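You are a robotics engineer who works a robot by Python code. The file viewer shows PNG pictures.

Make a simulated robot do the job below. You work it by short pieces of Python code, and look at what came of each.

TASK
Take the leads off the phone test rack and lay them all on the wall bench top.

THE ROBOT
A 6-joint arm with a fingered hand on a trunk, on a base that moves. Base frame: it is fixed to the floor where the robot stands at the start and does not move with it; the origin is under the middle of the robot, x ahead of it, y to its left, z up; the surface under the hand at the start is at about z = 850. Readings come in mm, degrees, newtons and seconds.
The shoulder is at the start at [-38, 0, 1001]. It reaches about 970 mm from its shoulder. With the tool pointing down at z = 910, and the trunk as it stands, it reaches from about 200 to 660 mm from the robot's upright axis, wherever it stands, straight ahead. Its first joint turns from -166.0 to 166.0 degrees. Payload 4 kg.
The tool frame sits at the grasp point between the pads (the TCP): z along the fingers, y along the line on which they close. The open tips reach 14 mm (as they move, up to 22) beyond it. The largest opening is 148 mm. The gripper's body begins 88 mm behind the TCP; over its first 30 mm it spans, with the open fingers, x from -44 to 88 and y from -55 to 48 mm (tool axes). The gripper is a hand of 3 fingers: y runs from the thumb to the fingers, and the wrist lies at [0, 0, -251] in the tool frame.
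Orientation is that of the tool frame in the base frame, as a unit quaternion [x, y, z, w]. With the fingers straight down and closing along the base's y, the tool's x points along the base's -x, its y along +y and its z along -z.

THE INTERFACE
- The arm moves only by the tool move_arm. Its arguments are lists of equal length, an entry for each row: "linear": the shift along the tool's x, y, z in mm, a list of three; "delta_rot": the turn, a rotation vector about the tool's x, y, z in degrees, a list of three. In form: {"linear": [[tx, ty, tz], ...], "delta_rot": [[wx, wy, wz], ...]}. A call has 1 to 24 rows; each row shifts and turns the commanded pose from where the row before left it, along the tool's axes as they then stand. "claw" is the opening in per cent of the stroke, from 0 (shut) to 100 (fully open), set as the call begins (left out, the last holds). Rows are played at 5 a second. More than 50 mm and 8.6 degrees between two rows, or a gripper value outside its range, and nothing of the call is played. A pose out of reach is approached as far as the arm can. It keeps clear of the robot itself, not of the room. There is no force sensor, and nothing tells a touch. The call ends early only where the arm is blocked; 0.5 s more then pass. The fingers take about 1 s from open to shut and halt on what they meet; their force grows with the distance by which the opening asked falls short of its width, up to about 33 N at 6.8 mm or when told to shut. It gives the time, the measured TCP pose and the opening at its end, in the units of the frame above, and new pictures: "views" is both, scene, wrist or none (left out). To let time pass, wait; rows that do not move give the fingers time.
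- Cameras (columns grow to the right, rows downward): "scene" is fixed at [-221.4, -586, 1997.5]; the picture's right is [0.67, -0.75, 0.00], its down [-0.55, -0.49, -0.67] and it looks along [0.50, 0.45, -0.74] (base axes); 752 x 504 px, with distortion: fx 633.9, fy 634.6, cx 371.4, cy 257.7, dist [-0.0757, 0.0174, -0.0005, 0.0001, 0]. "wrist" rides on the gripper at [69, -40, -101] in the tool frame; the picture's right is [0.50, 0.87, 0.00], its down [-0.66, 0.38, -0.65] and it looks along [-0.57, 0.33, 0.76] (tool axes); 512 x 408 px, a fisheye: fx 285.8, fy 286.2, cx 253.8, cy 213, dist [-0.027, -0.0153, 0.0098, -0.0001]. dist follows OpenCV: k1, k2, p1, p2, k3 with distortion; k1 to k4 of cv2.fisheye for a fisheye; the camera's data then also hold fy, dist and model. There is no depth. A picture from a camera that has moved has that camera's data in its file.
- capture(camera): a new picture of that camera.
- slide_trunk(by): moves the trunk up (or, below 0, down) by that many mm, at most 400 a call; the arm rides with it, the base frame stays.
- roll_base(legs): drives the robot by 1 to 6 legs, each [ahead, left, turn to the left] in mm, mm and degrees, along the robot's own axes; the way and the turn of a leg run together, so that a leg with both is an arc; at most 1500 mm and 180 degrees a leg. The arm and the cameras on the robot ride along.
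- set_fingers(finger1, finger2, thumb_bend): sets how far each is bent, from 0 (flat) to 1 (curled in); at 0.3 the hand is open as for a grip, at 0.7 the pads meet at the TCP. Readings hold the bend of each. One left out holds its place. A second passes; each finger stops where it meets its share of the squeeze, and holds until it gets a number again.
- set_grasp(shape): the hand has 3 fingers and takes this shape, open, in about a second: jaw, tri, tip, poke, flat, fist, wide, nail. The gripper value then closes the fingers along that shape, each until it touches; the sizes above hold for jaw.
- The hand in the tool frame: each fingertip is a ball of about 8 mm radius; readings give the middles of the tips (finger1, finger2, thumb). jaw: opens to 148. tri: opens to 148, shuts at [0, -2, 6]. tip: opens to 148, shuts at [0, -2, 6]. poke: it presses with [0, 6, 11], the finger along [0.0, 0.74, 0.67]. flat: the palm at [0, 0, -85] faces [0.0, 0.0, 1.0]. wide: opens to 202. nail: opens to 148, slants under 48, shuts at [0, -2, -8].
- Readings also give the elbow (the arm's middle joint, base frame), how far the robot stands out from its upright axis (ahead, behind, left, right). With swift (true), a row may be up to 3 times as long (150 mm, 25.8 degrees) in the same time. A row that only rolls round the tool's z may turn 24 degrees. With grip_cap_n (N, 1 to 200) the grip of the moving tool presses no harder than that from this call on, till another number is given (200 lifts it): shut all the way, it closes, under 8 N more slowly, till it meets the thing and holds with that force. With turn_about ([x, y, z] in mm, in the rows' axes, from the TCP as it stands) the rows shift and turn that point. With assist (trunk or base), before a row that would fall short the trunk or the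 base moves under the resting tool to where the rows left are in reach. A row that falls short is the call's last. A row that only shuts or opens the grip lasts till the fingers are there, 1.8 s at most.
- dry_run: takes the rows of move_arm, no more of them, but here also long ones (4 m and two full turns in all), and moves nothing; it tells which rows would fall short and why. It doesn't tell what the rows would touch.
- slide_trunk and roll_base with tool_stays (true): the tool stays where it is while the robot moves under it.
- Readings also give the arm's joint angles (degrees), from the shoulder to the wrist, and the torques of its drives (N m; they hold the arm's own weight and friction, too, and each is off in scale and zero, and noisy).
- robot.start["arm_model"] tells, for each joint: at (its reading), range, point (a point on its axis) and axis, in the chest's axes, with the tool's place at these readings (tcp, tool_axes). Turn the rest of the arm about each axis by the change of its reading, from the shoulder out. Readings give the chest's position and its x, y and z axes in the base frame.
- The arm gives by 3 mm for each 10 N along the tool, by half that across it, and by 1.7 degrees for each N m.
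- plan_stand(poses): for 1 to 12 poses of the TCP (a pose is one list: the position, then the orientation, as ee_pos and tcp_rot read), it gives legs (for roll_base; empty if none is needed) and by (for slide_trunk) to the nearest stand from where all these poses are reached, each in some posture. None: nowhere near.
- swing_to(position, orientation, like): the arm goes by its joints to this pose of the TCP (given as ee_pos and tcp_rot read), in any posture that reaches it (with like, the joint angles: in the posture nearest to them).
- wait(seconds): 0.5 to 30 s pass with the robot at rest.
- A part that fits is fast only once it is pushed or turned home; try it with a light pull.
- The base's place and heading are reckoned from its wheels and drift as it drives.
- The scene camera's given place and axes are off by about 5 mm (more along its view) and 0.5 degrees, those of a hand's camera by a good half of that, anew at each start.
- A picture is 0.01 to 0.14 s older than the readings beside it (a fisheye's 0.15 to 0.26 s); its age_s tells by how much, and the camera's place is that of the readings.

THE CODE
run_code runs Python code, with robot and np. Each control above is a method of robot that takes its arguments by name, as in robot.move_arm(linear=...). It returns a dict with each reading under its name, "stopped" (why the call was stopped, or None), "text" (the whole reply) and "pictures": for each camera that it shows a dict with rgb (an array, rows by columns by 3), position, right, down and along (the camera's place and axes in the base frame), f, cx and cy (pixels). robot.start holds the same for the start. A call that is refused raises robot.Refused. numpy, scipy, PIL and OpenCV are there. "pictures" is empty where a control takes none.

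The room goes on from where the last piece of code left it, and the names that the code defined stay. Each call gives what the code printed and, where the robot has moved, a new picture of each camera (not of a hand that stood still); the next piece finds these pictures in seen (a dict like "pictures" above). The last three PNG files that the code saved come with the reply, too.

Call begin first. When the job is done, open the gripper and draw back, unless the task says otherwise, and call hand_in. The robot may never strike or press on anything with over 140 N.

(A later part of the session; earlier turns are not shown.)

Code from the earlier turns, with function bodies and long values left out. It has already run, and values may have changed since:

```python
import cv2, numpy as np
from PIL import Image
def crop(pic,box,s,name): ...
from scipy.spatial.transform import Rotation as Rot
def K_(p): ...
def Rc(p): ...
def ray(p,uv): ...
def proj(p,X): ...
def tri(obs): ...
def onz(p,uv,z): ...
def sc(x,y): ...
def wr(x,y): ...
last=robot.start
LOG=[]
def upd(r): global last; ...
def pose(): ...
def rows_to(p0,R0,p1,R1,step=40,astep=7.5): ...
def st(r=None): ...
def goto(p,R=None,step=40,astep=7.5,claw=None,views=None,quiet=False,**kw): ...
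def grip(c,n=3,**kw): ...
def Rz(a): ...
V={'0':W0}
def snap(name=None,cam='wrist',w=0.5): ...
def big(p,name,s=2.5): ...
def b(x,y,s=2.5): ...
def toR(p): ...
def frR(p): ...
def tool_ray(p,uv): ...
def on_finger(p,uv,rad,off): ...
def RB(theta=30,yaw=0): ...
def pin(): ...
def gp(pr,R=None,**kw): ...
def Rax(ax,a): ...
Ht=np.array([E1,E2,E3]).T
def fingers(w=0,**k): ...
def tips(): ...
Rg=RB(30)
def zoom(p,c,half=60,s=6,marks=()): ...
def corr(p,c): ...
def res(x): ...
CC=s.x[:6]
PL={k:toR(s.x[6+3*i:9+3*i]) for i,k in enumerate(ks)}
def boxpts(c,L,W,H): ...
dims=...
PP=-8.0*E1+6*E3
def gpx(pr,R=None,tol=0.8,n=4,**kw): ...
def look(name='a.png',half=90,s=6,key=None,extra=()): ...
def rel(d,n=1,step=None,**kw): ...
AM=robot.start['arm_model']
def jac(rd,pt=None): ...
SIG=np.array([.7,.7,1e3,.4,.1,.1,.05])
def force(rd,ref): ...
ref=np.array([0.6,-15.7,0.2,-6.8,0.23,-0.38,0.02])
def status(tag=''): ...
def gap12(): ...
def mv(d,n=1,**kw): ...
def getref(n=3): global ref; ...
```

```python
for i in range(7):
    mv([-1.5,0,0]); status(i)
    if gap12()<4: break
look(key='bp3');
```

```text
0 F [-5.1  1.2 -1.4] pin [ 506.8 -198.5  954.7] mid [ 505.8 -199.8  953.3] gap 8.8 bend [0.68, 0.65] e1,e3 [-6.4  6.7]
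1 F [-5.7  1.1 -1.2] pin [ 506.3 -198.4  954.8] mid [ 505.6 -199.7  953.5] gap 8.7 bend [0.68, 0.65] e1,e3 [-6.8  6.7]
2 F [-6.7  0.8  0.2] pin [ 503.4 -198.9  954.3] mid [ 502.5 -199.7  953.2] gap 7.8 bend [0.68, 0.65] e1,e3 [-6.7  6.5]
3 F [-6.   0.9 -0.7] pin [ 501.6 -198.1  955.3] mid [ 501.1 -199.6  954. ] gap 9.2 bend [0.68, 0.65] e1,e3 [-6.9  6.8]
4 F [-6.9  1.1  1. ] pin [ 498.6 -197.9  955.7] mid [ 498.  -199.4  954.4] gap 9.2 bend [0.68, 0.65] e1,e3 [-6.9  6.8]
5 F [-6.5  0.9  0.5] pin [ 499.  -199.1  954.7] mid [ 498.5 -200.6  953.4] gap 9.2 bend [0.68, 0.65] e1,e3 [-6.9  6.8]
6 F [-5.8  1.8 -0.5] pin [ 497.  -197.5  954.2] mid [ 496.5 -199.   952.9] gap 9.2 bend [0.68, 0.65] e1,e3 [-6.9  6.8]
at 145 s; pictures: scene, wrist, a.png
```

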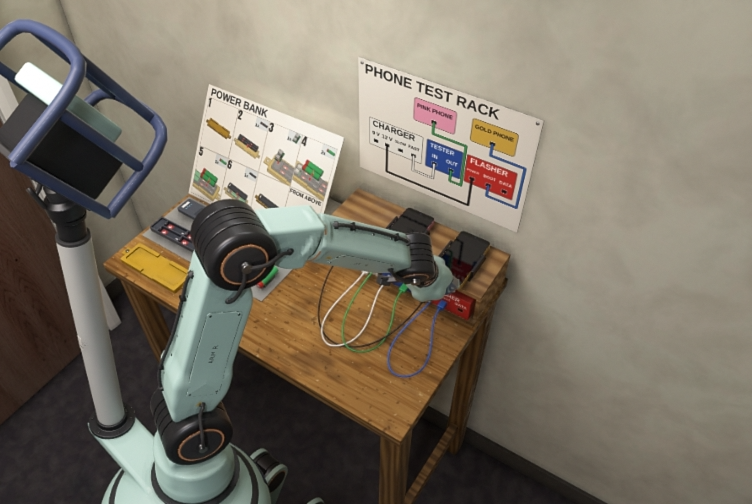

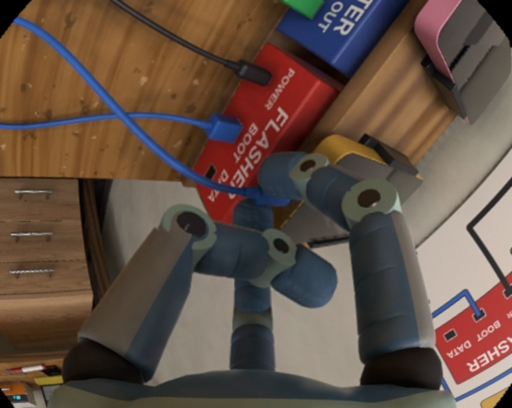

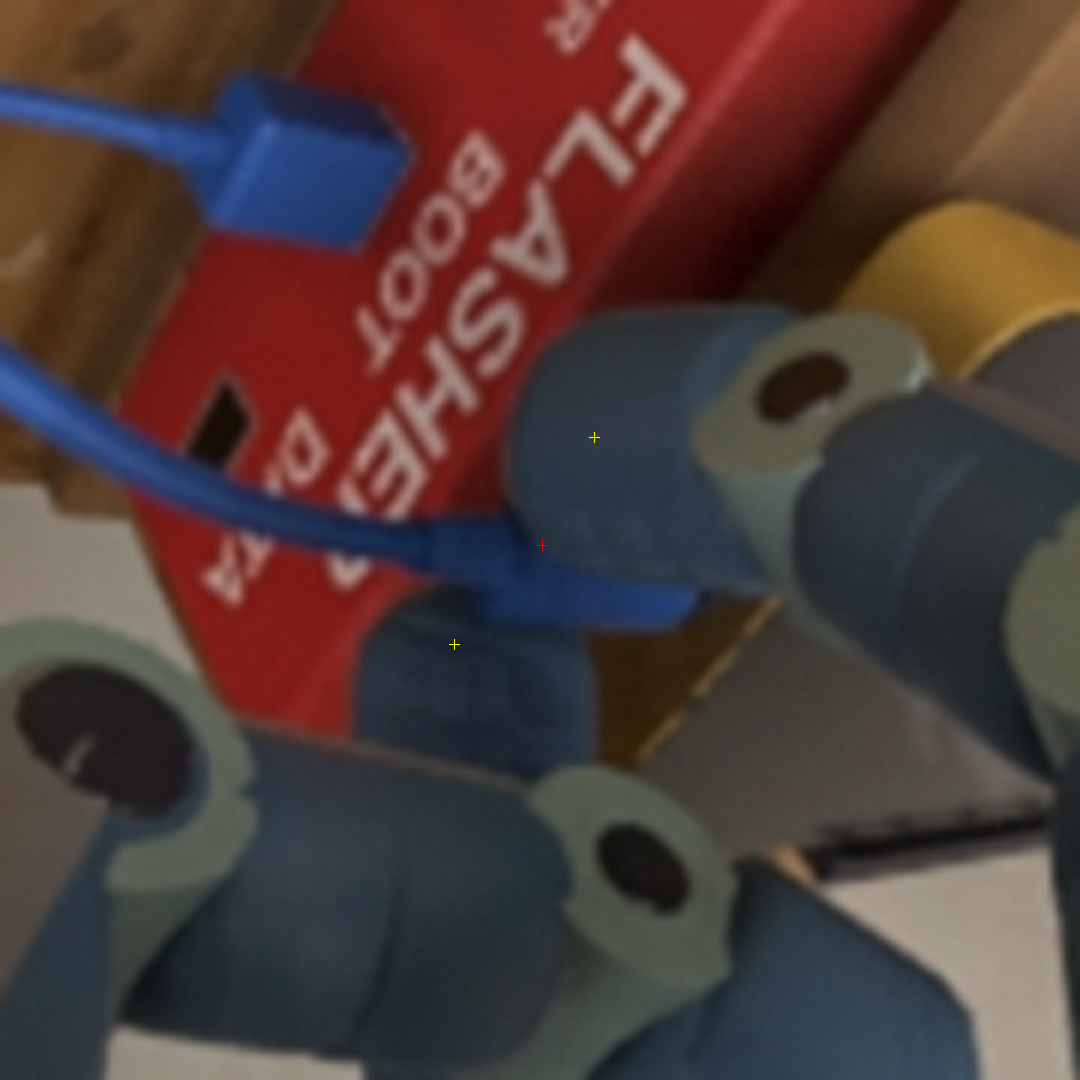

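```python
for i in range(5):
    mv([2,0,0]); status(i)
upd(robot.set_fingers(finger1=1.0,finger2=1.0)); status('1.0')
upd(robot.set_fingers(finger1=1.0,finger2=1.0)); status('1.0')
print(last['text'])
for i in range(4):
    mv([-2,0,0]); status(i)
look(key='bp3');
```

```text
0 F [-3.6  1.2 -1.5] pin [ 497.6 -197.5  955.7] mid [ 496.8 -199.1  954.2] gap 9.0 bend [0.68, 0.65] e1,e3 [-6.5  6.8]
1 F [-2.   1.6 -0.5] pin [ 500.2 -197.6  955.8] mid [ 497.7 -199.8  953.6] gap 8.1 bend [0.69, 0.65] e1,e3 [-4.8  6.7]
2 F [-1.6  1.3  0.4] pin [ 501.  -198.1  955.6] mid [ 497.4 -199.2  953.6] gap 8.8 bend [0.69, 0.66] e1,e3 [-4.   5.8]
3 F [0.2 1.3 0.2] pin [ 501.3 -198.5  953.7] mid [ 497.  -200.6  951.5] gap 8.9 bend [0.7, 0.66] e1,e3 [-3.2  5.7]
4 F [ 2.2  1.7 -1.2] pin [ 503.3 -197.   955.5] mid [ 498.9 -199.2  953.4] gap 8.5 bend [0.7, 0.66] e1,e3 [-3.2  5.6]
1.0 F [-5.2  2.1 -0.4] pin [ 506.1 -198.3  956. ] mid [ 499.3 -201.4  953.8] gap 7.5 bend [0.72, 0.67] e1,e3 [-1.   4.4]
1.0 F [-6.4  1.6 -0.2] pin [ 506.5 -198.4  955.8] mid [ 498.7 -201.7  954. ] gap 7.4 bend [0.72, 0.67] e1,e3 [-0.4  3.6]
time: 149.8
ee_pos: [521.5, -118.2, 956.9]
tcp_rot: [0.628, 0.732, 0.201, 0.169]
finger_gap: 35.8
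shape: fingers
bend: [0.72, 0.67, 1.0]
fingertips: [[7.8, -1.8, 1.1], [-14.6, 2.6, 6.1], [0.5, 28.6, -38.9]]
joint angles: [19.5, 7.5, 0.0, 107.7, 35.0, 31.1, -53.6]
joint torques: [1.42, -15.17, -0.07, -5.42, -0.04, 0.28, -0.04]
elbow: [112.9, -30.4, 1344.9]
trunk travel left (down, up): [-150.0, 167.0]
robot x, y, heading: [-2.6, 1.6, 0.2]
stands out: [545.0, 315.0, 334.0, 260.0]
chest position: [-67.5, -0.2, 1007.3]
chest axes: [[0.9805, 0.0, -0.1963], [0.0, 1.0, 0.0], [0.1963, 0.0, 0.9805]]
0 F [-8.7  1.5  0.7] pin [ 506.1 -198.6  956.3] mid [ 498.8 -202.   954.8] gap 7.2 bend [0.72, 0.67] e1,e3 [-1.   3.6]
1 F [-11.    2.    1.4] pin [ 504.6 -198.9  954.2] mid [ 497.7 -202.   953. ] gap 6.8 bend [0.72, 0.67] e1,e3 [-1.5  3.5]
2 F [-13.2   1.2   1.9] pin [ 502.6 -199.5  954.6] mid [ 496.7 -202.4  952.8] gap 7.2 bend [0.72, 0.66] e1,e3 [-2.1  4.6]
3 F [-8.1  1.4  0.5] pin [ 498.7 -198.7  955.2] mid [ 490.5 -201.7  954.8] gap 4.9 bend [0.74, 0.67] e1,e3 [-0.8  2.2]
at 153 s; pictures: scene, wrist, a.png
```

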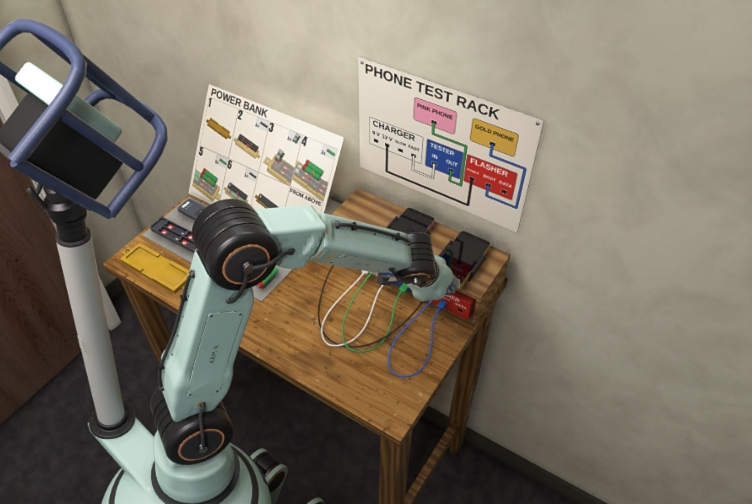

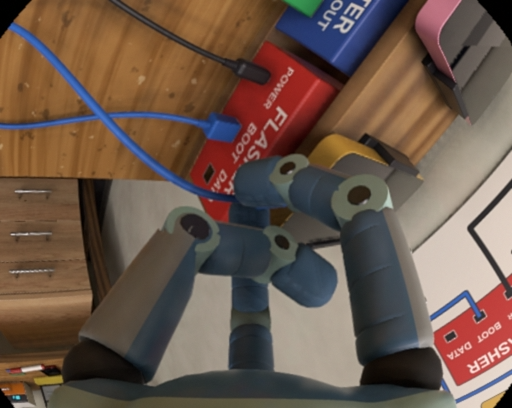

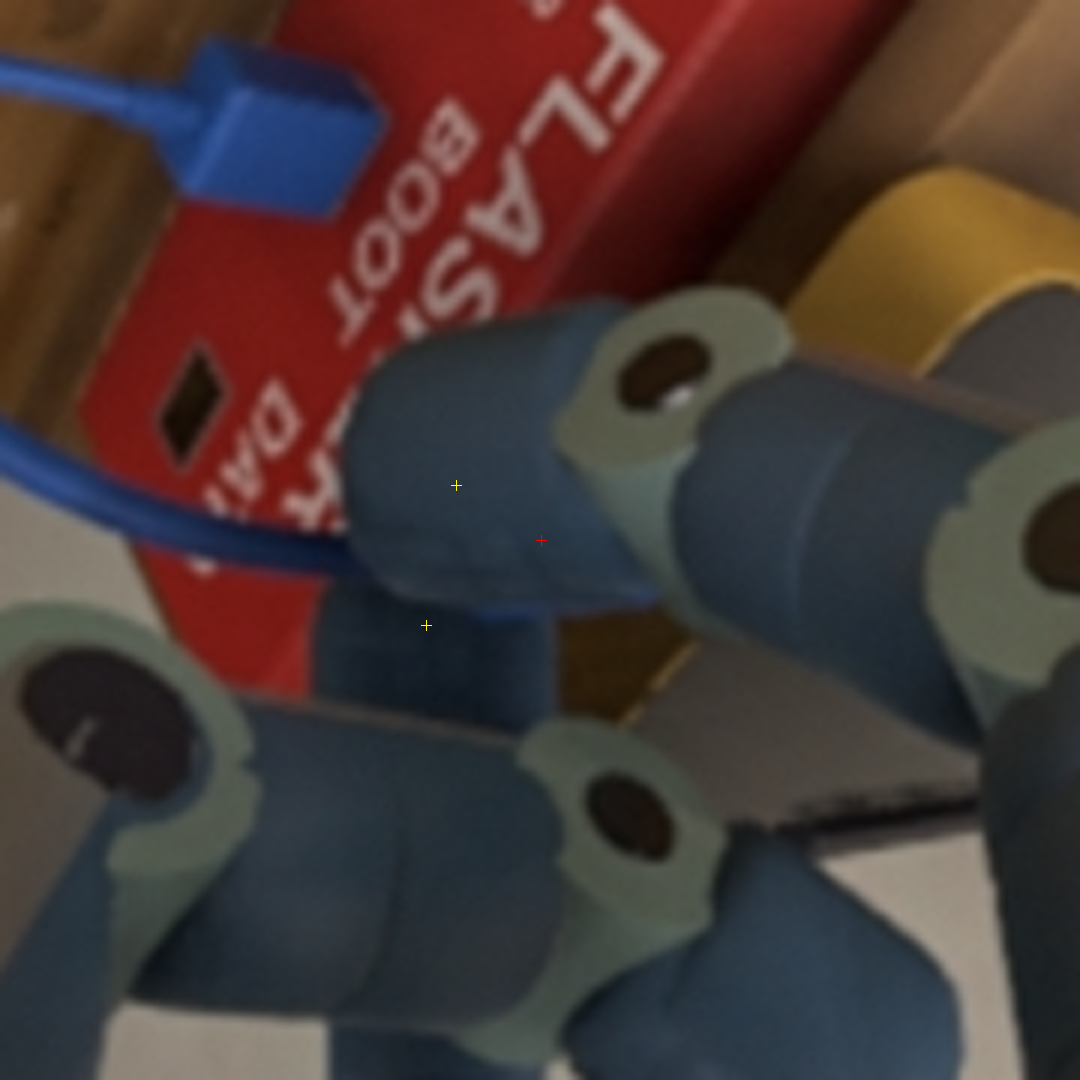

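```python
upd(robot.set_fingers(finger1=0.61,finger2=0.61)); status('open')
gpx([500,-199.3,955],Rg,step=6,n=2)
p=snap('bp4');q=corr(p,CC)
im,_=zoom(q,proj(q,frR(PL['blue_ph'])),50,10,[(m,(255,255,0)) for m in proj(q,boxpts(PL['blue_ph'],20,11,6.5))]);Image.fromarray(im).save('a.png')
```

```text
open F [-1.9  1.  -1.4] pin [ 497.4 -199.3  954.8] mid [ 501.3 -199.1  956.9] gap 28.2 bend [0.61, 0.61] e1,e3 [-12.4   6.2]
pinch [ 500.7 -199.   955. ] err [ 0.7  0.3 -0. ] aerr 0.1 q [19.7, 7.0, 0.0, 108.3, 34.2, 31.4, -53.3] tq [0.91, -15.87, 0.51, -6.66, 0.31, -0.36, 0.02] 0
at 155 s; pictures: scene, wrist, a.png
```

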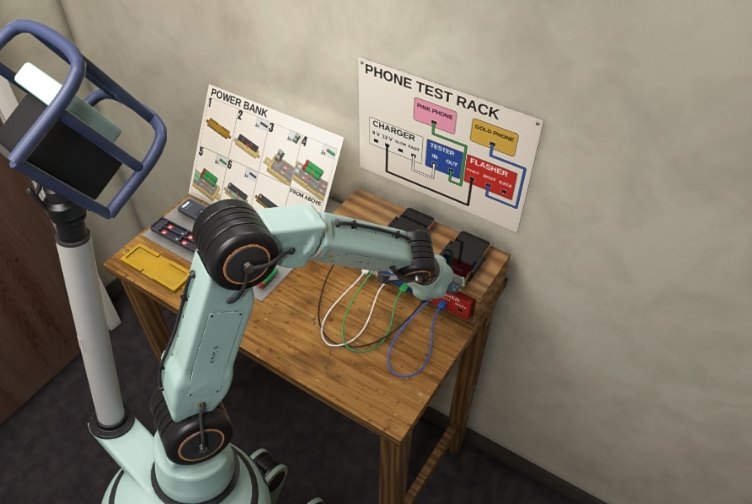

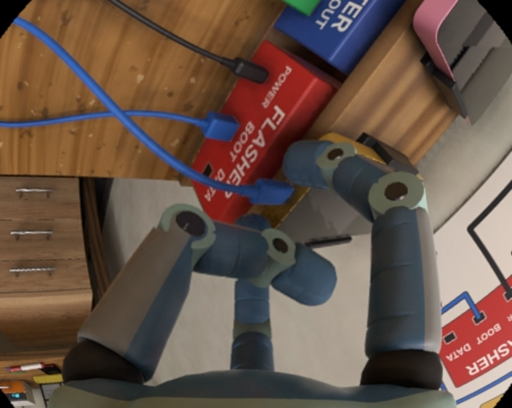

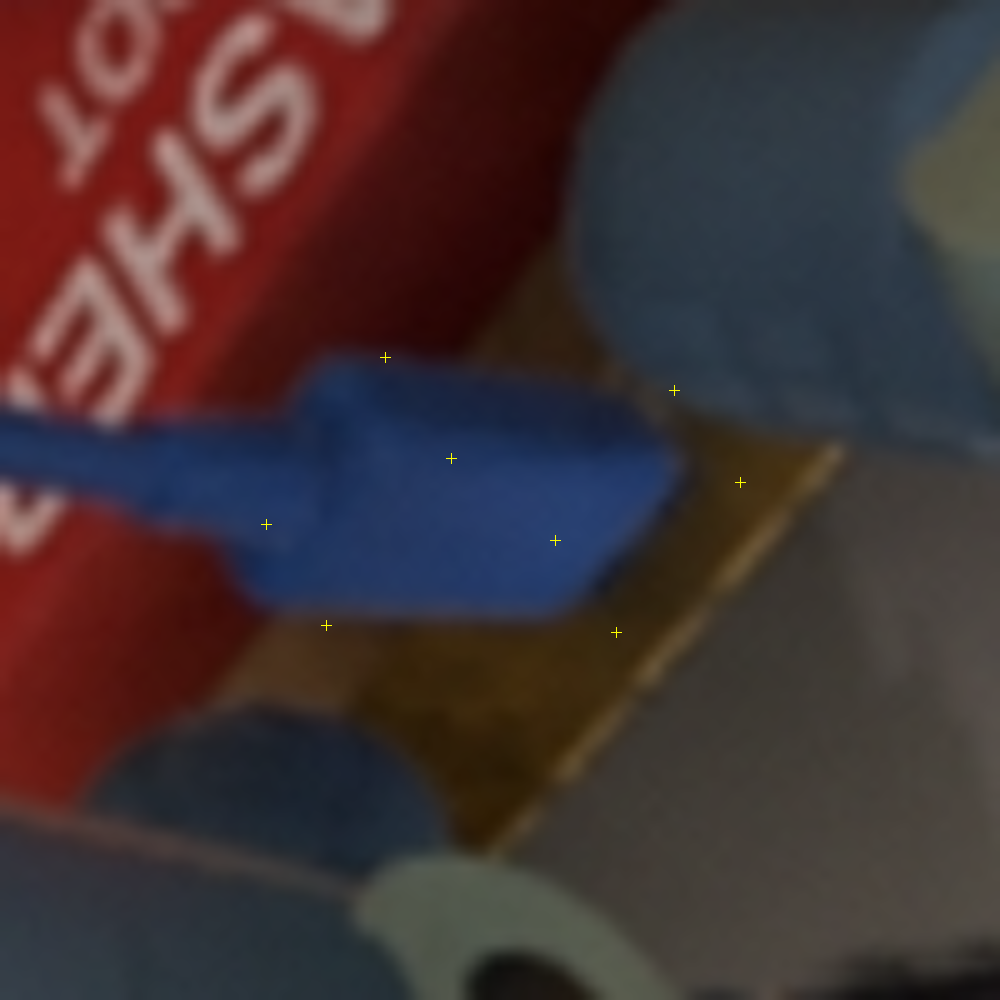

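```python
upd(robot.set_fingers(finger1=0.63,finger2=0.63))
mv([6,0,0.5],2); getref(2); status('open')
upd(robot.set_fingers(finger1=0.9,finger2=0.9)); status('closed')
for i in range(3):
    mv([2.5,0,0]); status('push')
upd(robot.set_fingers(finger1=0.9,finger2=0.9)); status('again')
look('a.png',key='bp5')
for i in range(8):
    mv([-2,0,0]); status(i)
    if gap12()<4: break
look('b.png',key='bp6');
```

```text
open F [-0.5 -0.1  0.3] pin [ 506.5 -197.   955.8] mid [ 508.7 -197.1  957.2] gap 20.8 bend [0.63, 0.63] e1,e3 [-10.6   5.8]
closed F [-6.5  0.2 -0.3] pin [ 509.3 -197.9  956.1] mid [ 504.3 -197.8  956.3] gap 6.2 bend [0.7, 0.69] e1,e3 [-3.8  3.3]
push F [-3.4 -0.1  0.3] pin [ 509.4 -199.3  955.8] mid [ 503.  -199.5  956.3] gap 5.4 bend [0.7, 0.7] e1,e3 [-2.7  2.4]
push F [-2.2 -0.3  1. ] pin [ 513.4 -199.2  957.1] mid [ 505.8 -199.   957.3] gap 7.4 bend [0.7, 0.7] e1,e3 [-1.6  2. ]
push F [ 1.3  0.4 -0.7] pin [ 514.1 -199.2  955.8] mid [ 504.9 -199.3  955.8] gap 5.6 bend [0.71, 0.71] e1,e3 [-0.1  1.4]
again F [-2.1 -0.6 -1.5] pin [ 515.3 -197.8  955.4] mid [ 505.4 -198.1  955.1] gap 6.1 bend [0.71, 0.71] e1,e3 [0.7 1.3]
0 F [-5.3 -0.4 -0.3] pin [ 514.7 -198.1  955.4] mid [ 504.8 -198.4  955.1] gap 6.1 bend [0.71, 0.71] e1,e3 [0.7 1.3]
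1 F [-7.3  0.1  0. ] pin [ 513.9 -198.1  956.1] mid [ 504.1 -198.2  956.6] gap 5.4 bend [0.71, 0.71] e1,e3 [0.2 0.7]
2 F [-8.8  0.2 -0.3] pin [ 512.4 -198.9  955. ] mid [ 503.9 -198.6  956.2] gap 6.3 bend [0.71, 0.71] e1,e3 [-1.2  0.8]
3 F [-7.  -0.5 -0.2] pin [ 510.5 -199.3  957.5] mid [ 501.9 -199.   958. ] gap 6.4 bend [0.71, 0.71] e1,e3 [-0.8  1.3]
4 F [ 0.8 -0.3 -0.9] pin [ 505.  -198.   955.2] mid [ 494.3 -198.2  954.5] gap 7.3 bend [0.71, 0.71] e1,e3 [1.6 1.3]
5 F [-0.3 -0.2 -0.4] pin [ 502.8 -197.6  954.9] mid [ 485.6 -193.8  961.8] gap 1.6 bend [0.75, 0.83] e1,e3 [ 3.5 -8.5]
at 167 s; pictures: scene, wrist, a.png, b.png
```

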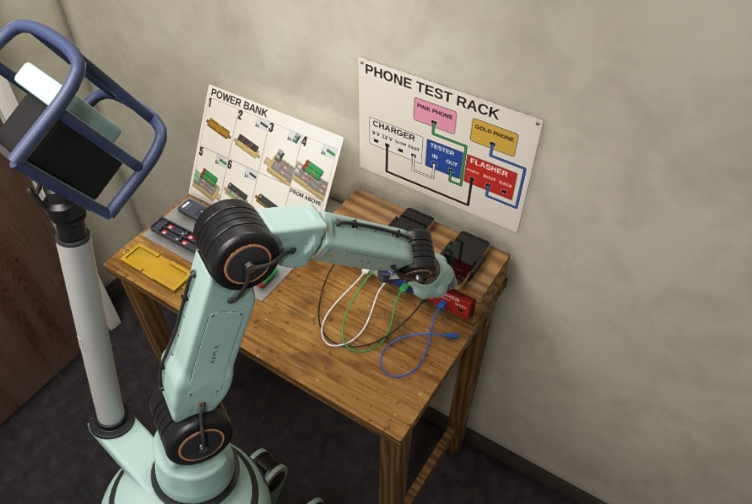

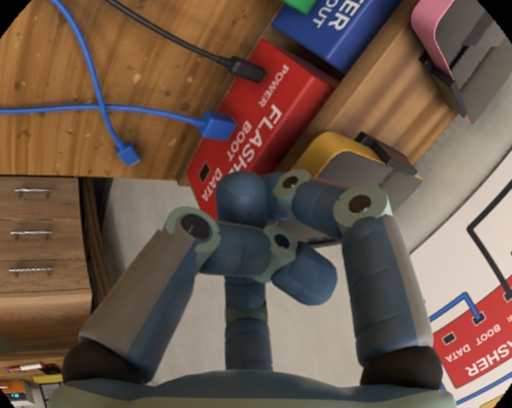

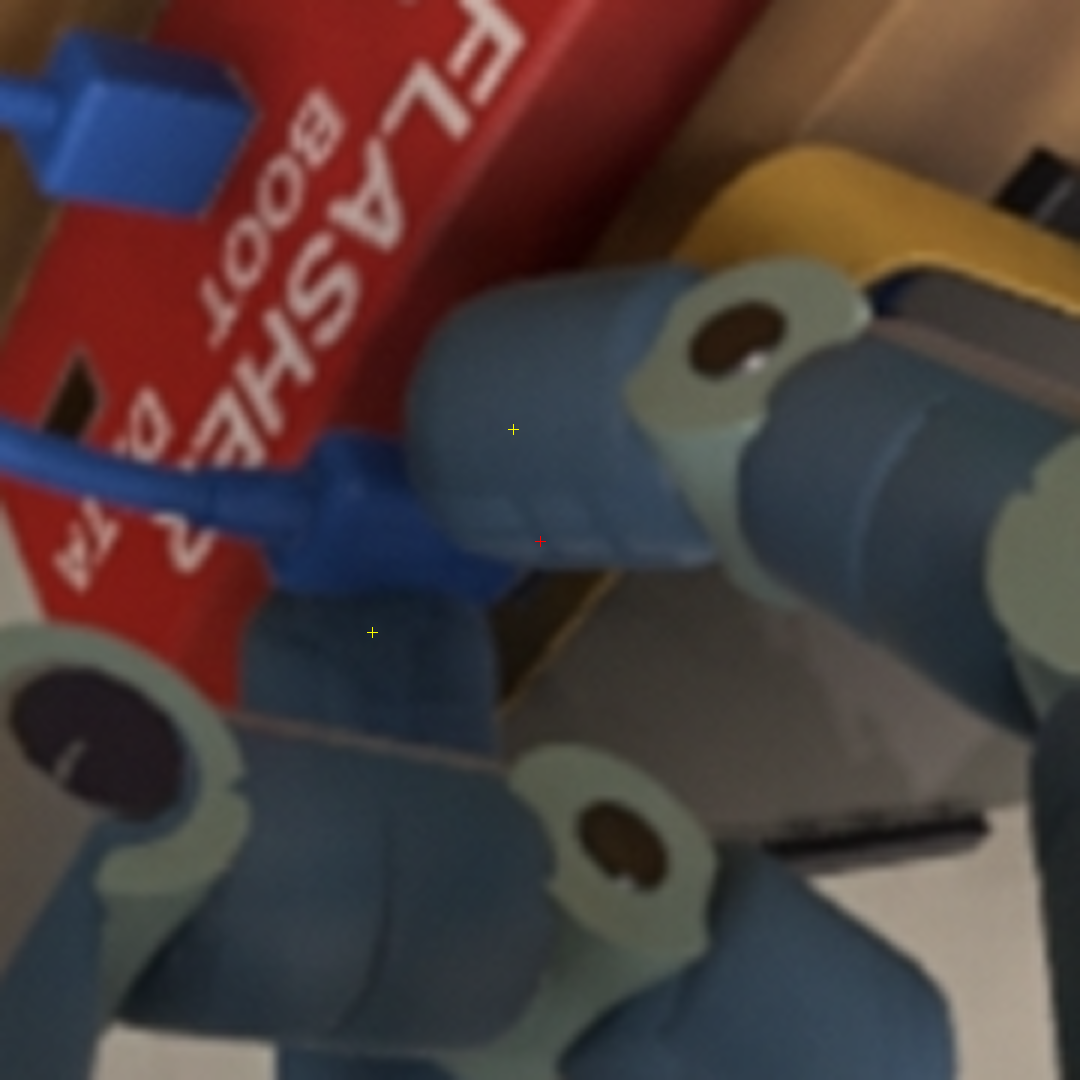

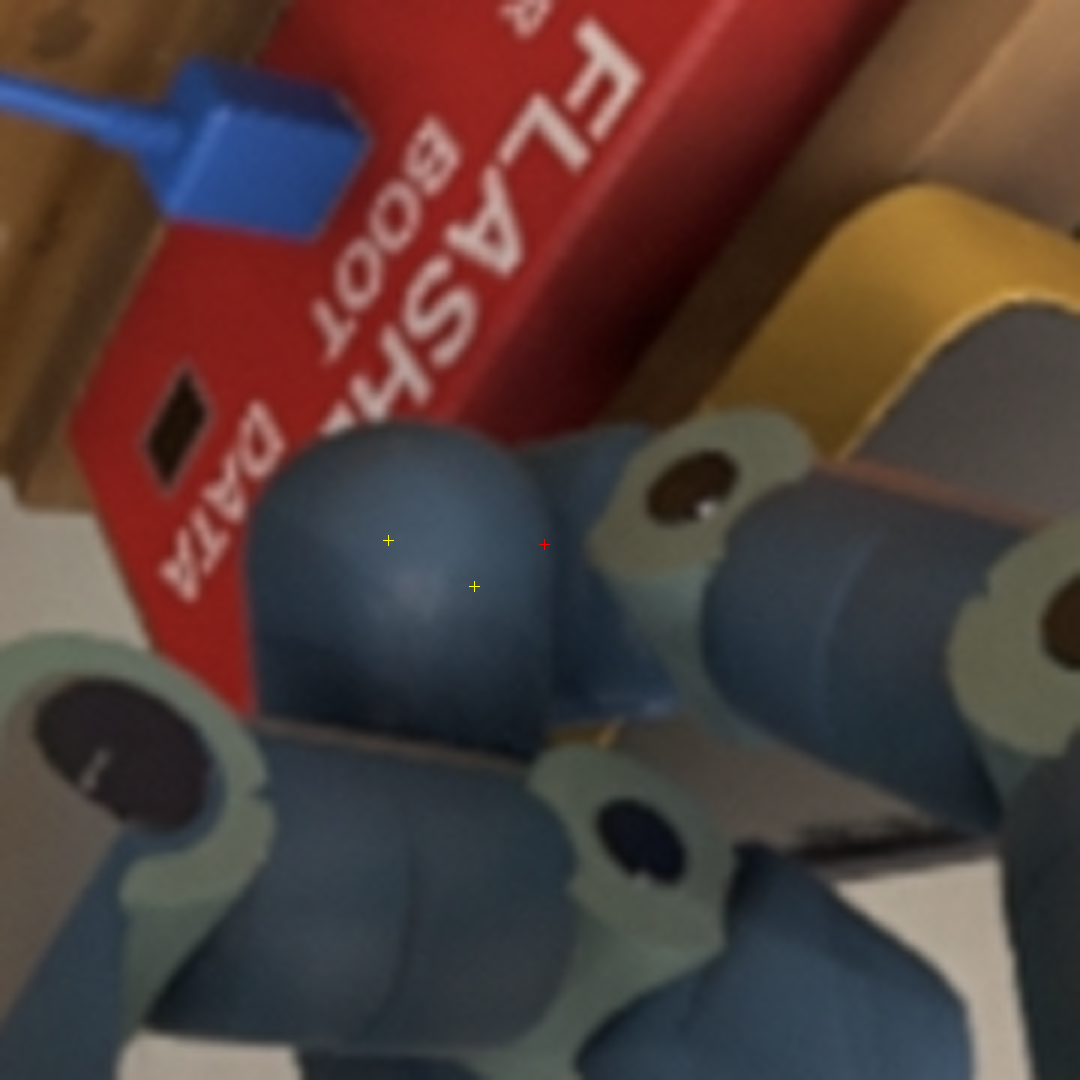

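```python
upd(robot.set_fingers(finger1=0.6,finger2=0.6))
EST=list(pose())
def play(L,D,free=True,**kw):
    p,R=EST
    while L:
        l,d=L[:24],D[:24];L,D=L[24:],D[24:]
        r=upd(robot.move_arm(linear=l,delta_rot=d,**kw))
        for a,w in zip(l,d): p=p+R.apply(a);R=R*Rot.from_rotvec(w,degrees=True)
        if r['stopped']: print('STOPPED',r['stopped']); break
    pm,Rm=pose(); dv=(R.inv()*Rm).as_rotvec(degrees=True)
    if r['stopped'] or np.linalg.norm(pm-p)>(5 if free else 12) or np.linalg.norm(dv)>(1.5 if free else 6):
        print('reset est',pm-p,dv,r['text'][:200] if np.linalg.norm(pm-p)>8 else ''); p,R=pm,Rm
    elif free: p=p+0.3*(pm-p); R=R*Rot.from_rotvec(0.25*dv,degrees=True)
    EST[0],EST[1]=p,R; return r
def epin(): return toR(EST[0]+EST[1].apply(PP))
def go(pr,R=None,step=30,free=True,quiet=False,**kw):
    R=EST[1] if R is None else R
    L,D=rows_to(EST[0],EST[1],frR(pr)-R.apply(PP),R,step,6); r=play(L,D,free,**kw)
    if not quiet: print('go',np.array(pr,float),'est',epin(),'meas',pin(),'F',force(last,ref),'q',r['joint angles'])
    return r
def mv(d,n=1,free=False,**kw):
    v=EST[1].inv().apply(frR(d))/n
    return play([v.tolist()]*n,[[0,0,0]]*n,free,**kw)
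def epic(p):
    # picture with the filtered pose and the mount correction
    q=dict(p); t,R=p['tcp']; cp=np.array([69,-40,-101.]); 
    q['position']=EST[0]+EST[1].apply(CAMP); q['right'],q['down'],q['along']=EST[1].apply(CAMR); return corr(q,CC)
CAMP=np.mean([v['tcp'][1].inv().apply(v['position']-v['tcp'][0]) for v in V.values()],axis=0)
CAMR=np.mean([v['tcp'][1].inv().apply(Rc(v)) for v in V.values()],axis=0)
print(CAMP,np.round(CAMR,3).tolist(),np.std([v['tcp'][1].inv().apply(v['position']-v['tcp'][0]) for v in V.values()],axis=0))
def lookp(k,name='a.png',half=80,s=6,c=None):
    p=snap(); q=epic(p); t,R=EST; c=PL[k] if c is None else c
    mk=[(proj(q,t+R.apply(T)),(255,0,255)) for T in last['fingertips'][:2]]+[(proj(q,t+R.apply(PP)),(255,0,0))]+[(m,(255,255,0)) for m in proj(q,boxpts(c,*dims[k]))]
    im,o=zoom(p,proj(q,t+R.apply(PP)),half,s,mk); Image.fromarray(im).save(name); return q,o
dims={'blue_ph':(20,11,6.5),'blue_box':(20,15,8),'black_fl':(22,9,9),'green_box':(20,15,8),'green_ph':(20,11,6.5),'white_t':(20,11,6.5),'white_ch':(20,15,8),'black_ch':(22,9,9)}
for k in ['blue_box','green_box','white_ch','white_t','black_fl','black_ch']: PL[k][2]=886.6; PL[k][0]=507.3
go([480,-205.5,955],Rg);go([480,-205.5,930],Rg);go([485,-205.5,915],Rg);go([492,-205.5,903],Rg)
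upd(robot.set_fingers(finger1=0.615,finger2=0.615))
go([498,-205.5,893],Rg,step=8);go([502,-205.5,887],Rg,step=5)
status();lookp('blue_box');
```

```text
[  68.4  -39.  -101.1] [[0.5, 0.866, 0.0], [-0.655, 0.378, -0.654], [-0.566, 0.326, 0.757]] [0.9 0.8 0.7]
go [ 480.  -205.5  955. ] est [ 480.2 -205.4  955.2] meas [ 480.6 -205.1  955.7] F [ 2.1 -0.1 -3.3] q [22.0, 5.0, 0.0, 111.3, 37.2, 31.7, -57.8]
go [ 480.  -205.5  930. ] est [ 479.9 -205.7  930.2] meas [ 479.6 -206.1  930.8] F [-0.8  0.2 -0.6] q [21.8, 7.1, 0.0, 113.2, 41.2, 28.5, -62.4]
go [ 485.  -205.5  915. ] est [ 484.3 -205.5  914.7] meas [ 482.7 -205.6  914. ] F [-0.5  0.3 -0.6] q [21.2, 9.1, 0.0, 113.3, 43.5, 26.7, -64.7]
go [ 492.  -205.5  903. ] est [ 492.2 -205.8  902.8] meas [ 492.7 -206.6  902.3] F [ 1.3  0.2 -1.8] q [20.9, 11.1, 0.0, 112.5, 45.1, 25.9, -66.7]
go [ 498.  -205.5  893. ] est [ 498.2 -205.2  892.8] meas [ 498.5 -204.5  892.2] F [-0.6  0.2  0.4] q [20.3, 12.6, 0.0, 111.8, 46.0, 24.8, -67.3]
go [ 502.  -205.5  887. ] est [ 501.7 -205.7  887.2] meas [ 500.9 -206.1  887.8] F [-2.   0.3  1.7] q [19.9, 13.4, 0.0, 111.6, 46.5, 24.0, -67.2]
 F [-2.   0.3  1.7] pin [ 500.9 -206.1  887.8] mid [ 504.1 -206.   889.4] gap 26.5 bend [0.61, 0.61] e1,e3 [-11.6   6.2]
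at 173 s; pictures: scene, wrist, a.png
```

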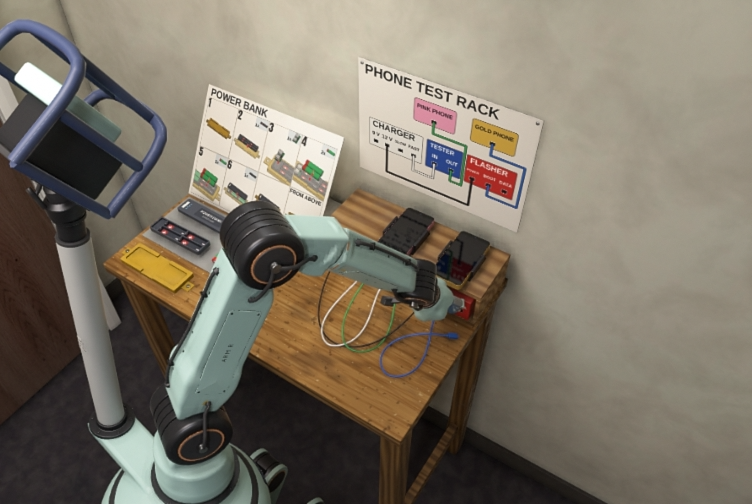

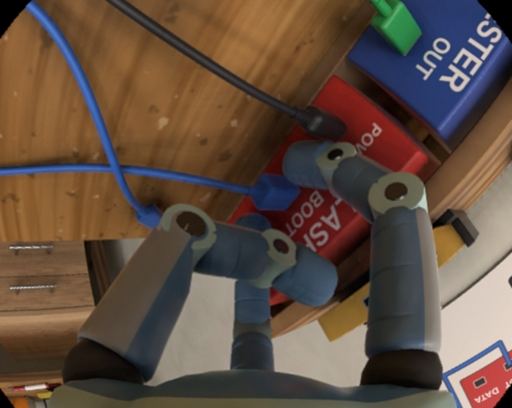

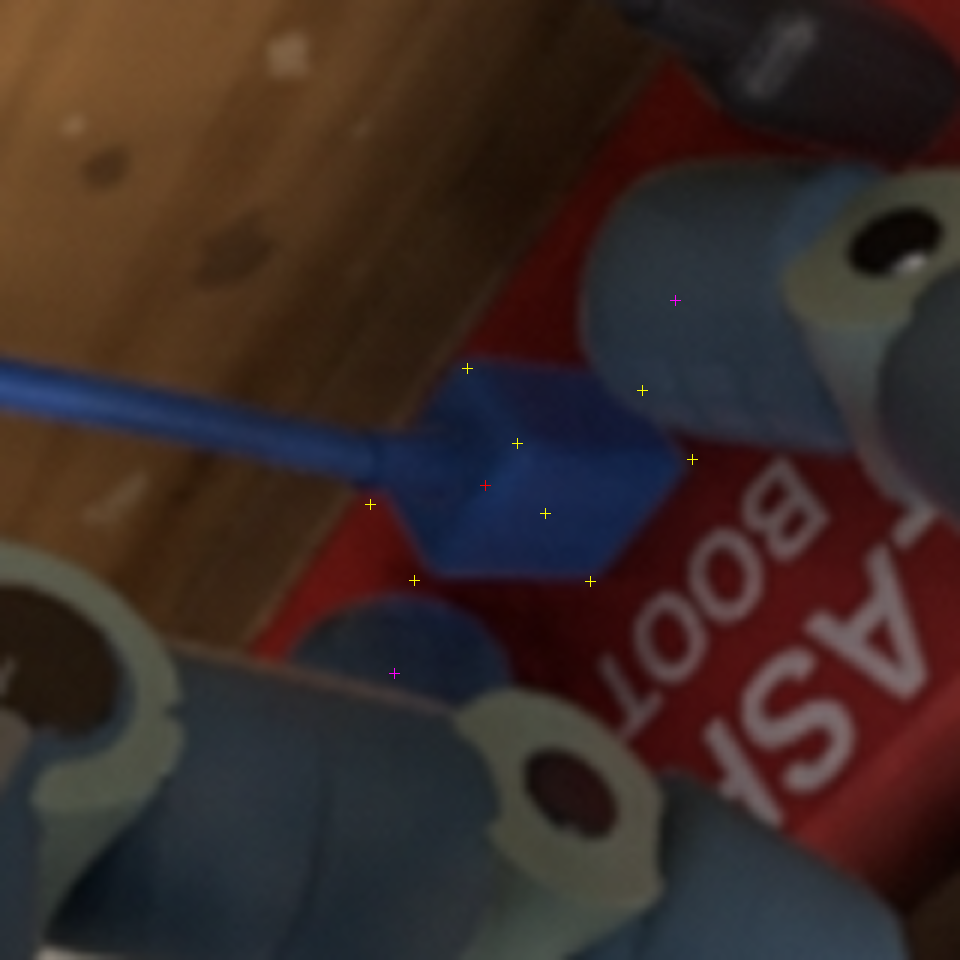

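```python
go([506,-205.3,886.2],Rg,step=4); getref(2); status('open')
upd(robot.set_fingers(finger1=0.8,finger2=0.8)); status('closed')
for i in range(2):
    mv([2.5,0,0]); status('push')
upd(robot.set_fingers(finger1=0.8,finger2=0.8)); status('again')
lookp('blue_box','a.png')
for i in range(9):
    mv([-2,0,0]); status(i)
    if gap12()<6 or (i>1 and force(last,ref)[0]>-2): break
lookp('blue_box','b.png');
```

```text
go [ 506.  -205.3  886.2] est [ 506.2 -205.6  886.5] meas [ 506.5 -206.4  887.2] F [-2.1  0.3  2.5] q [19.6, 13.9, 0.0, 110.9, 46.0, 24.0, -66.4]
open F [ 0.4 -0.1 -0.1] pin [ 506.2 -206.5  887.4] mid [ 509.4 -206.5  889. ] gap 26.5 bend [0.61, 0.61] e1,e3 [-11.6   6.2]
closed F [-3.8  5.2 -0.5] pin [ 507.6 -207.8  888. ] mid [ 504.4 -202.7  889. ] gap 11.5 bend [0.63, 0.72] e1,e3 [-5.7  3.5]
push F [-2.5  5.5  1.3] pin [ 509.1 -207.4  888.5] mid [ 504.2 -202.3  888.7] gap 10.9 bend [0.64, 0.72] e1,e3 [-3.8  3.3]
push F [ 1.   5.7 -1.3] pin [ 510.9 -207.   887.2] mid [ 504.8 -201.6  886.9] gap 12.6 bend [0.64, 0.73] e1,e3 [-2.6  3.2]
again F [-0.6  3.1 -3.5] pin [ 510.2 -207.   888.2] mid [ 503.3 -202.3  886.8] gap 10.7 bend [0.65, 0.73] e1,e3 [-1.3  3.7]
0 F [-5.   2.9 -1.8] pin [ 509.7 -206.9  888.2] mid [ 502.8 -202.2  886.8] gap 10.7 bend [0.65, 0.72] e1,e3 [-1.3  3.7]
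1 F [-7.   3.7 -0.9] pin [ 509.  -206.6  890.1] mid [ 503.4 -202.6  889.7] gap 11.3 bend [0.64, 0.72] e1,e3 [-2.9  3.6]
2 F [-8.6  3.2 -0.5] pin [ 508.  -207.6  889.2] mid [ 503.1 -203.4  889.1] gap 9.7 bend [0.64, 0.72] e1,e3 [-3.7  3.6]
3 F [-10.2   2.7  -1. ] pin [ 506.2 -207.1  888. ] mid [ 502.7 -201.9  887.3] gap 9.4 bend [0.63, 0.72] e1,e3 [-4.5  4.8]
4 F [-12.6   2.1   1.3] pin [ 504.5 -207.9  888.5] mid [ 501.8 -202.7  888.3] gap 9.9 bend [0.63, 0.72] e1,e3 [-5.5  4.8]
5 F [-11.    1.6   0.4] pin [ 502.3 -208.4  888.5] mid [ 499.8 -203.3  888.1] gap 10.0 bend [0.63, 0.72] e1,e3 [-5.6  5.1]
6 F [-12.3   1.7   0.9] pin [ 501.  -206.2  888.7] mid [ 498.5 -201.1  888.2] gap 10.0 bend [0.63, 0.72] e1,e3 [-5.6  5.1]
7 F [-7.1  0.5 -0.3] pin [ 497.5 -205.3  887.7] mid [ 492.9 -198.8  887.9] gap 6.0 bend [0.64, 0.74] e1,e3 [-4.1  3.6]
8 F [-9.2  0.3 -0.8] pin [ 496.5 -206.4  888.2] mid [ 492.  -199.9  888.4] gap 6.0 bend [0.64, 0.74] e1,e3 [-4.1  3.6]
at 185 s; pictures: scene, wrist, a.png, b.png
```

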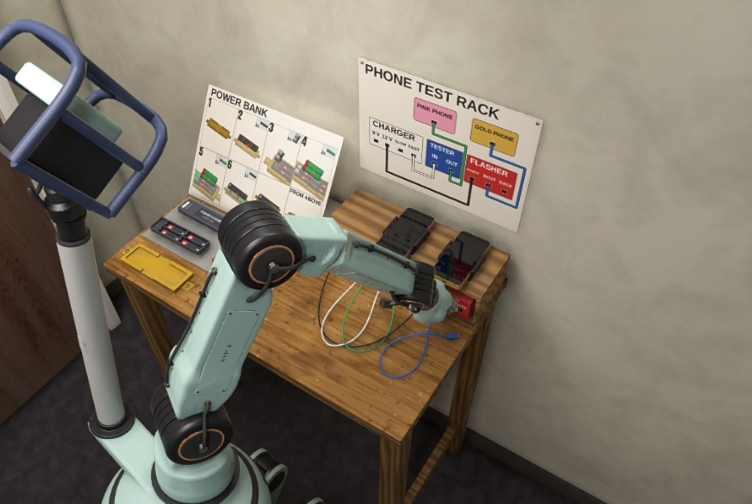

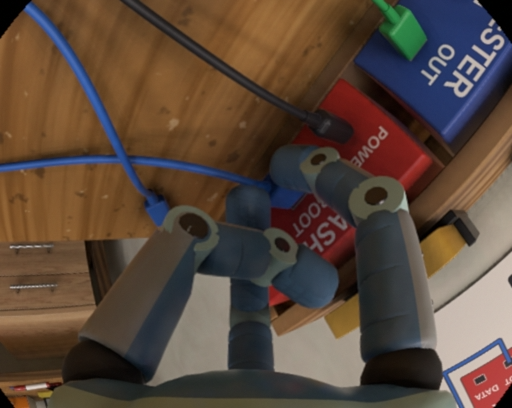

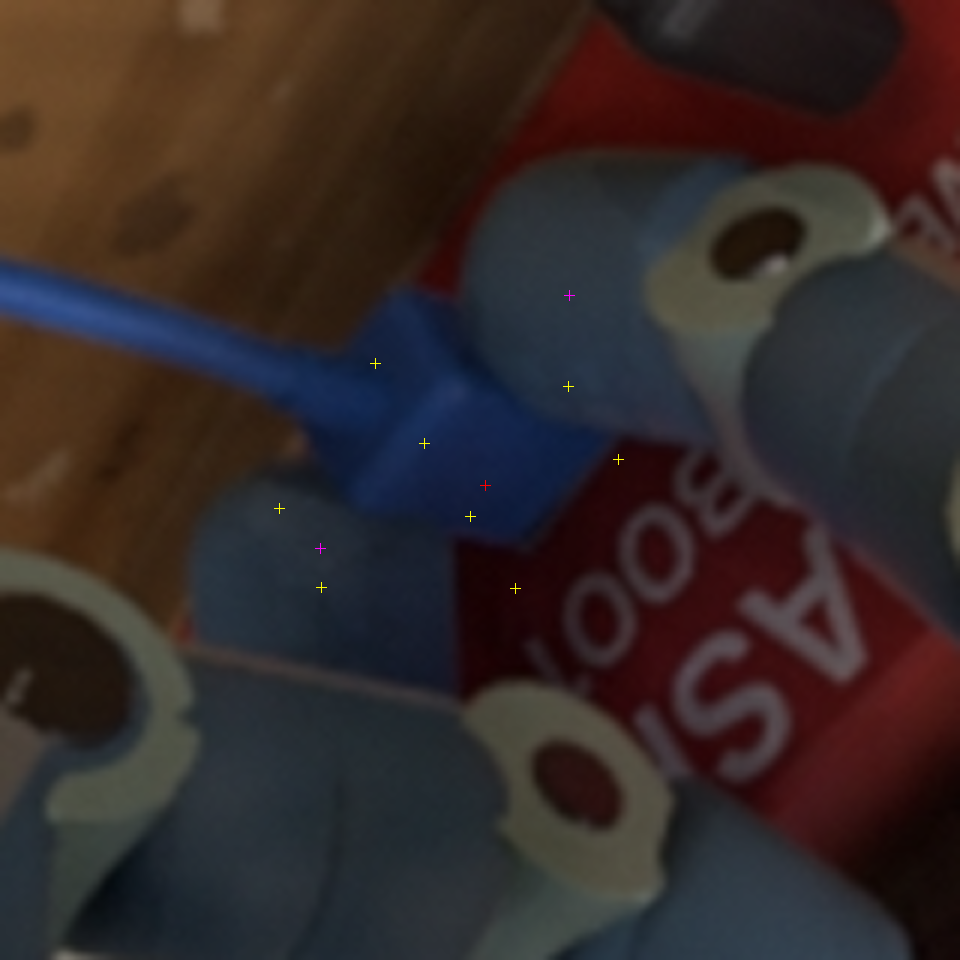

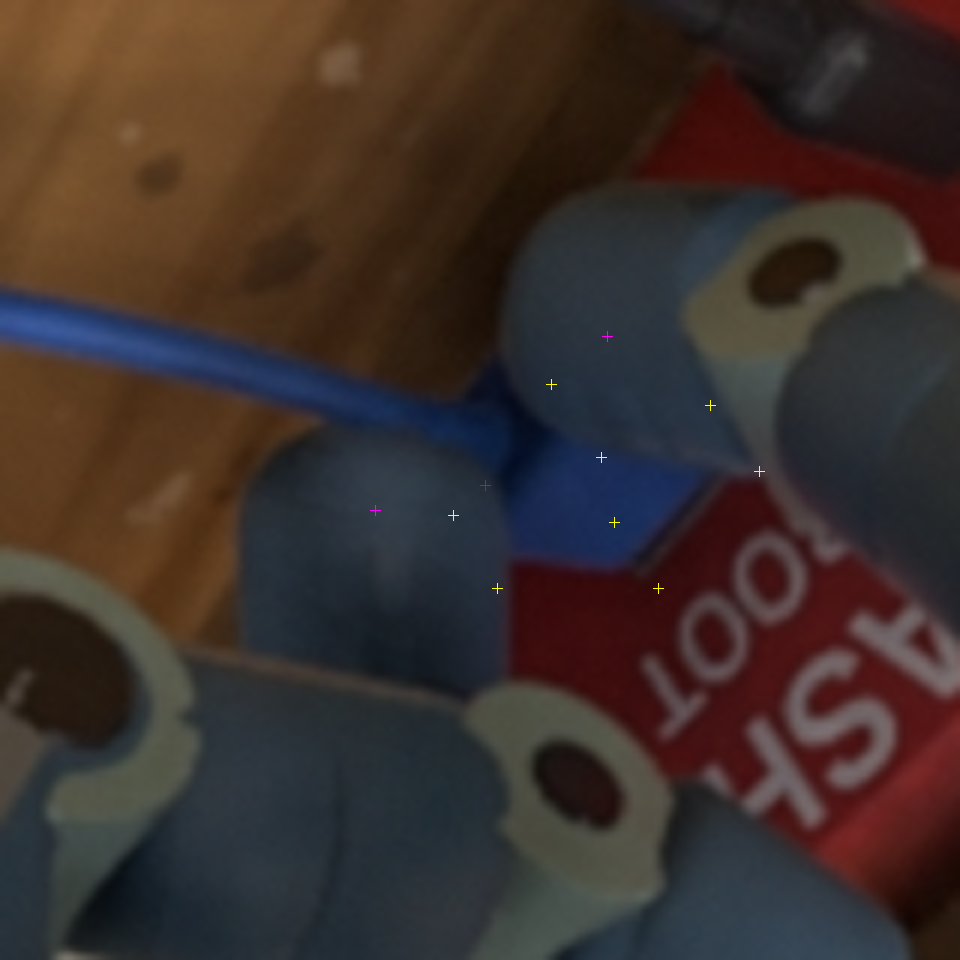

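```python
upd(robot.set_fingers(finger1=0.615,finger2=0.615)); status('open')
go([505,-205.0,886.2],Rg,step=4); getref(2); status('open')
lookp('blue_box','a.png')
for v in [0.65,0.67,0.685,0.70]:
    upd(robot.set_fingers(finger1=v,finger2=v)); status(v)
lookp('blue_box','b.png');
```

```text
open F [-0.9  0.6 -0.8] pin [ 493.2 -205.9  887.2] mid [ 497.  -205.5  888.6] gap 27.7 bend [0.61, 0.61] e1,e3 [-12.    6.7]
go [ 505.  -205.   886.2] est [ 505.1 -205.3  886.5] meas [ 505.5 -206.1  887.3] F [-1.7  0.6  0.2] q [19.5, 13.8, 0.0, 111.1, 46.2, 23.8, -66.7]
open F [-0.3 -0.2  0.3] pin [ 505.6 -206.4  887.3] mid [ 509.6 -206.5  889.5] gap 26.9 bend [0.61, 0.61] e1,e3 [-12.5   6.1]
0.65 F [ 0.4 -1.1 -1.6] pin [ 505.8 -206.   887.5] mid [ 506.3 -205.7  887.5] gap 12.0 bend [0.65, 0.65] e1,e3 [-8.4  6.2]
0.67 F [ 0.2  1.  -2.1] pin [ 505.5 -206.6  887.3] mid [ 505.2 -204.8  886. ] gap 11.2 bend [0.64, 0.67] e1,e3 [-7.  7.]
0.685 F [-0.3  1.3 -3.3] pin [ 505.8 -206.3  887.6] mid [ 505.1 -205.   885.4] gap 11.6 bend [0.65, 0.67] e1,e3 [-6.3  7.5]
0.7 F [ 0.6  3.8 -4.2] pin [ 506.4 -207.5  886.4] mid [ 505.5 -204.3  883.1] gap 9.5 bend [0.64, 0.68] e1,e3 [-5.5  8.4]
at 194 s; pictures: scene, wrist, a.png, b.png
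```

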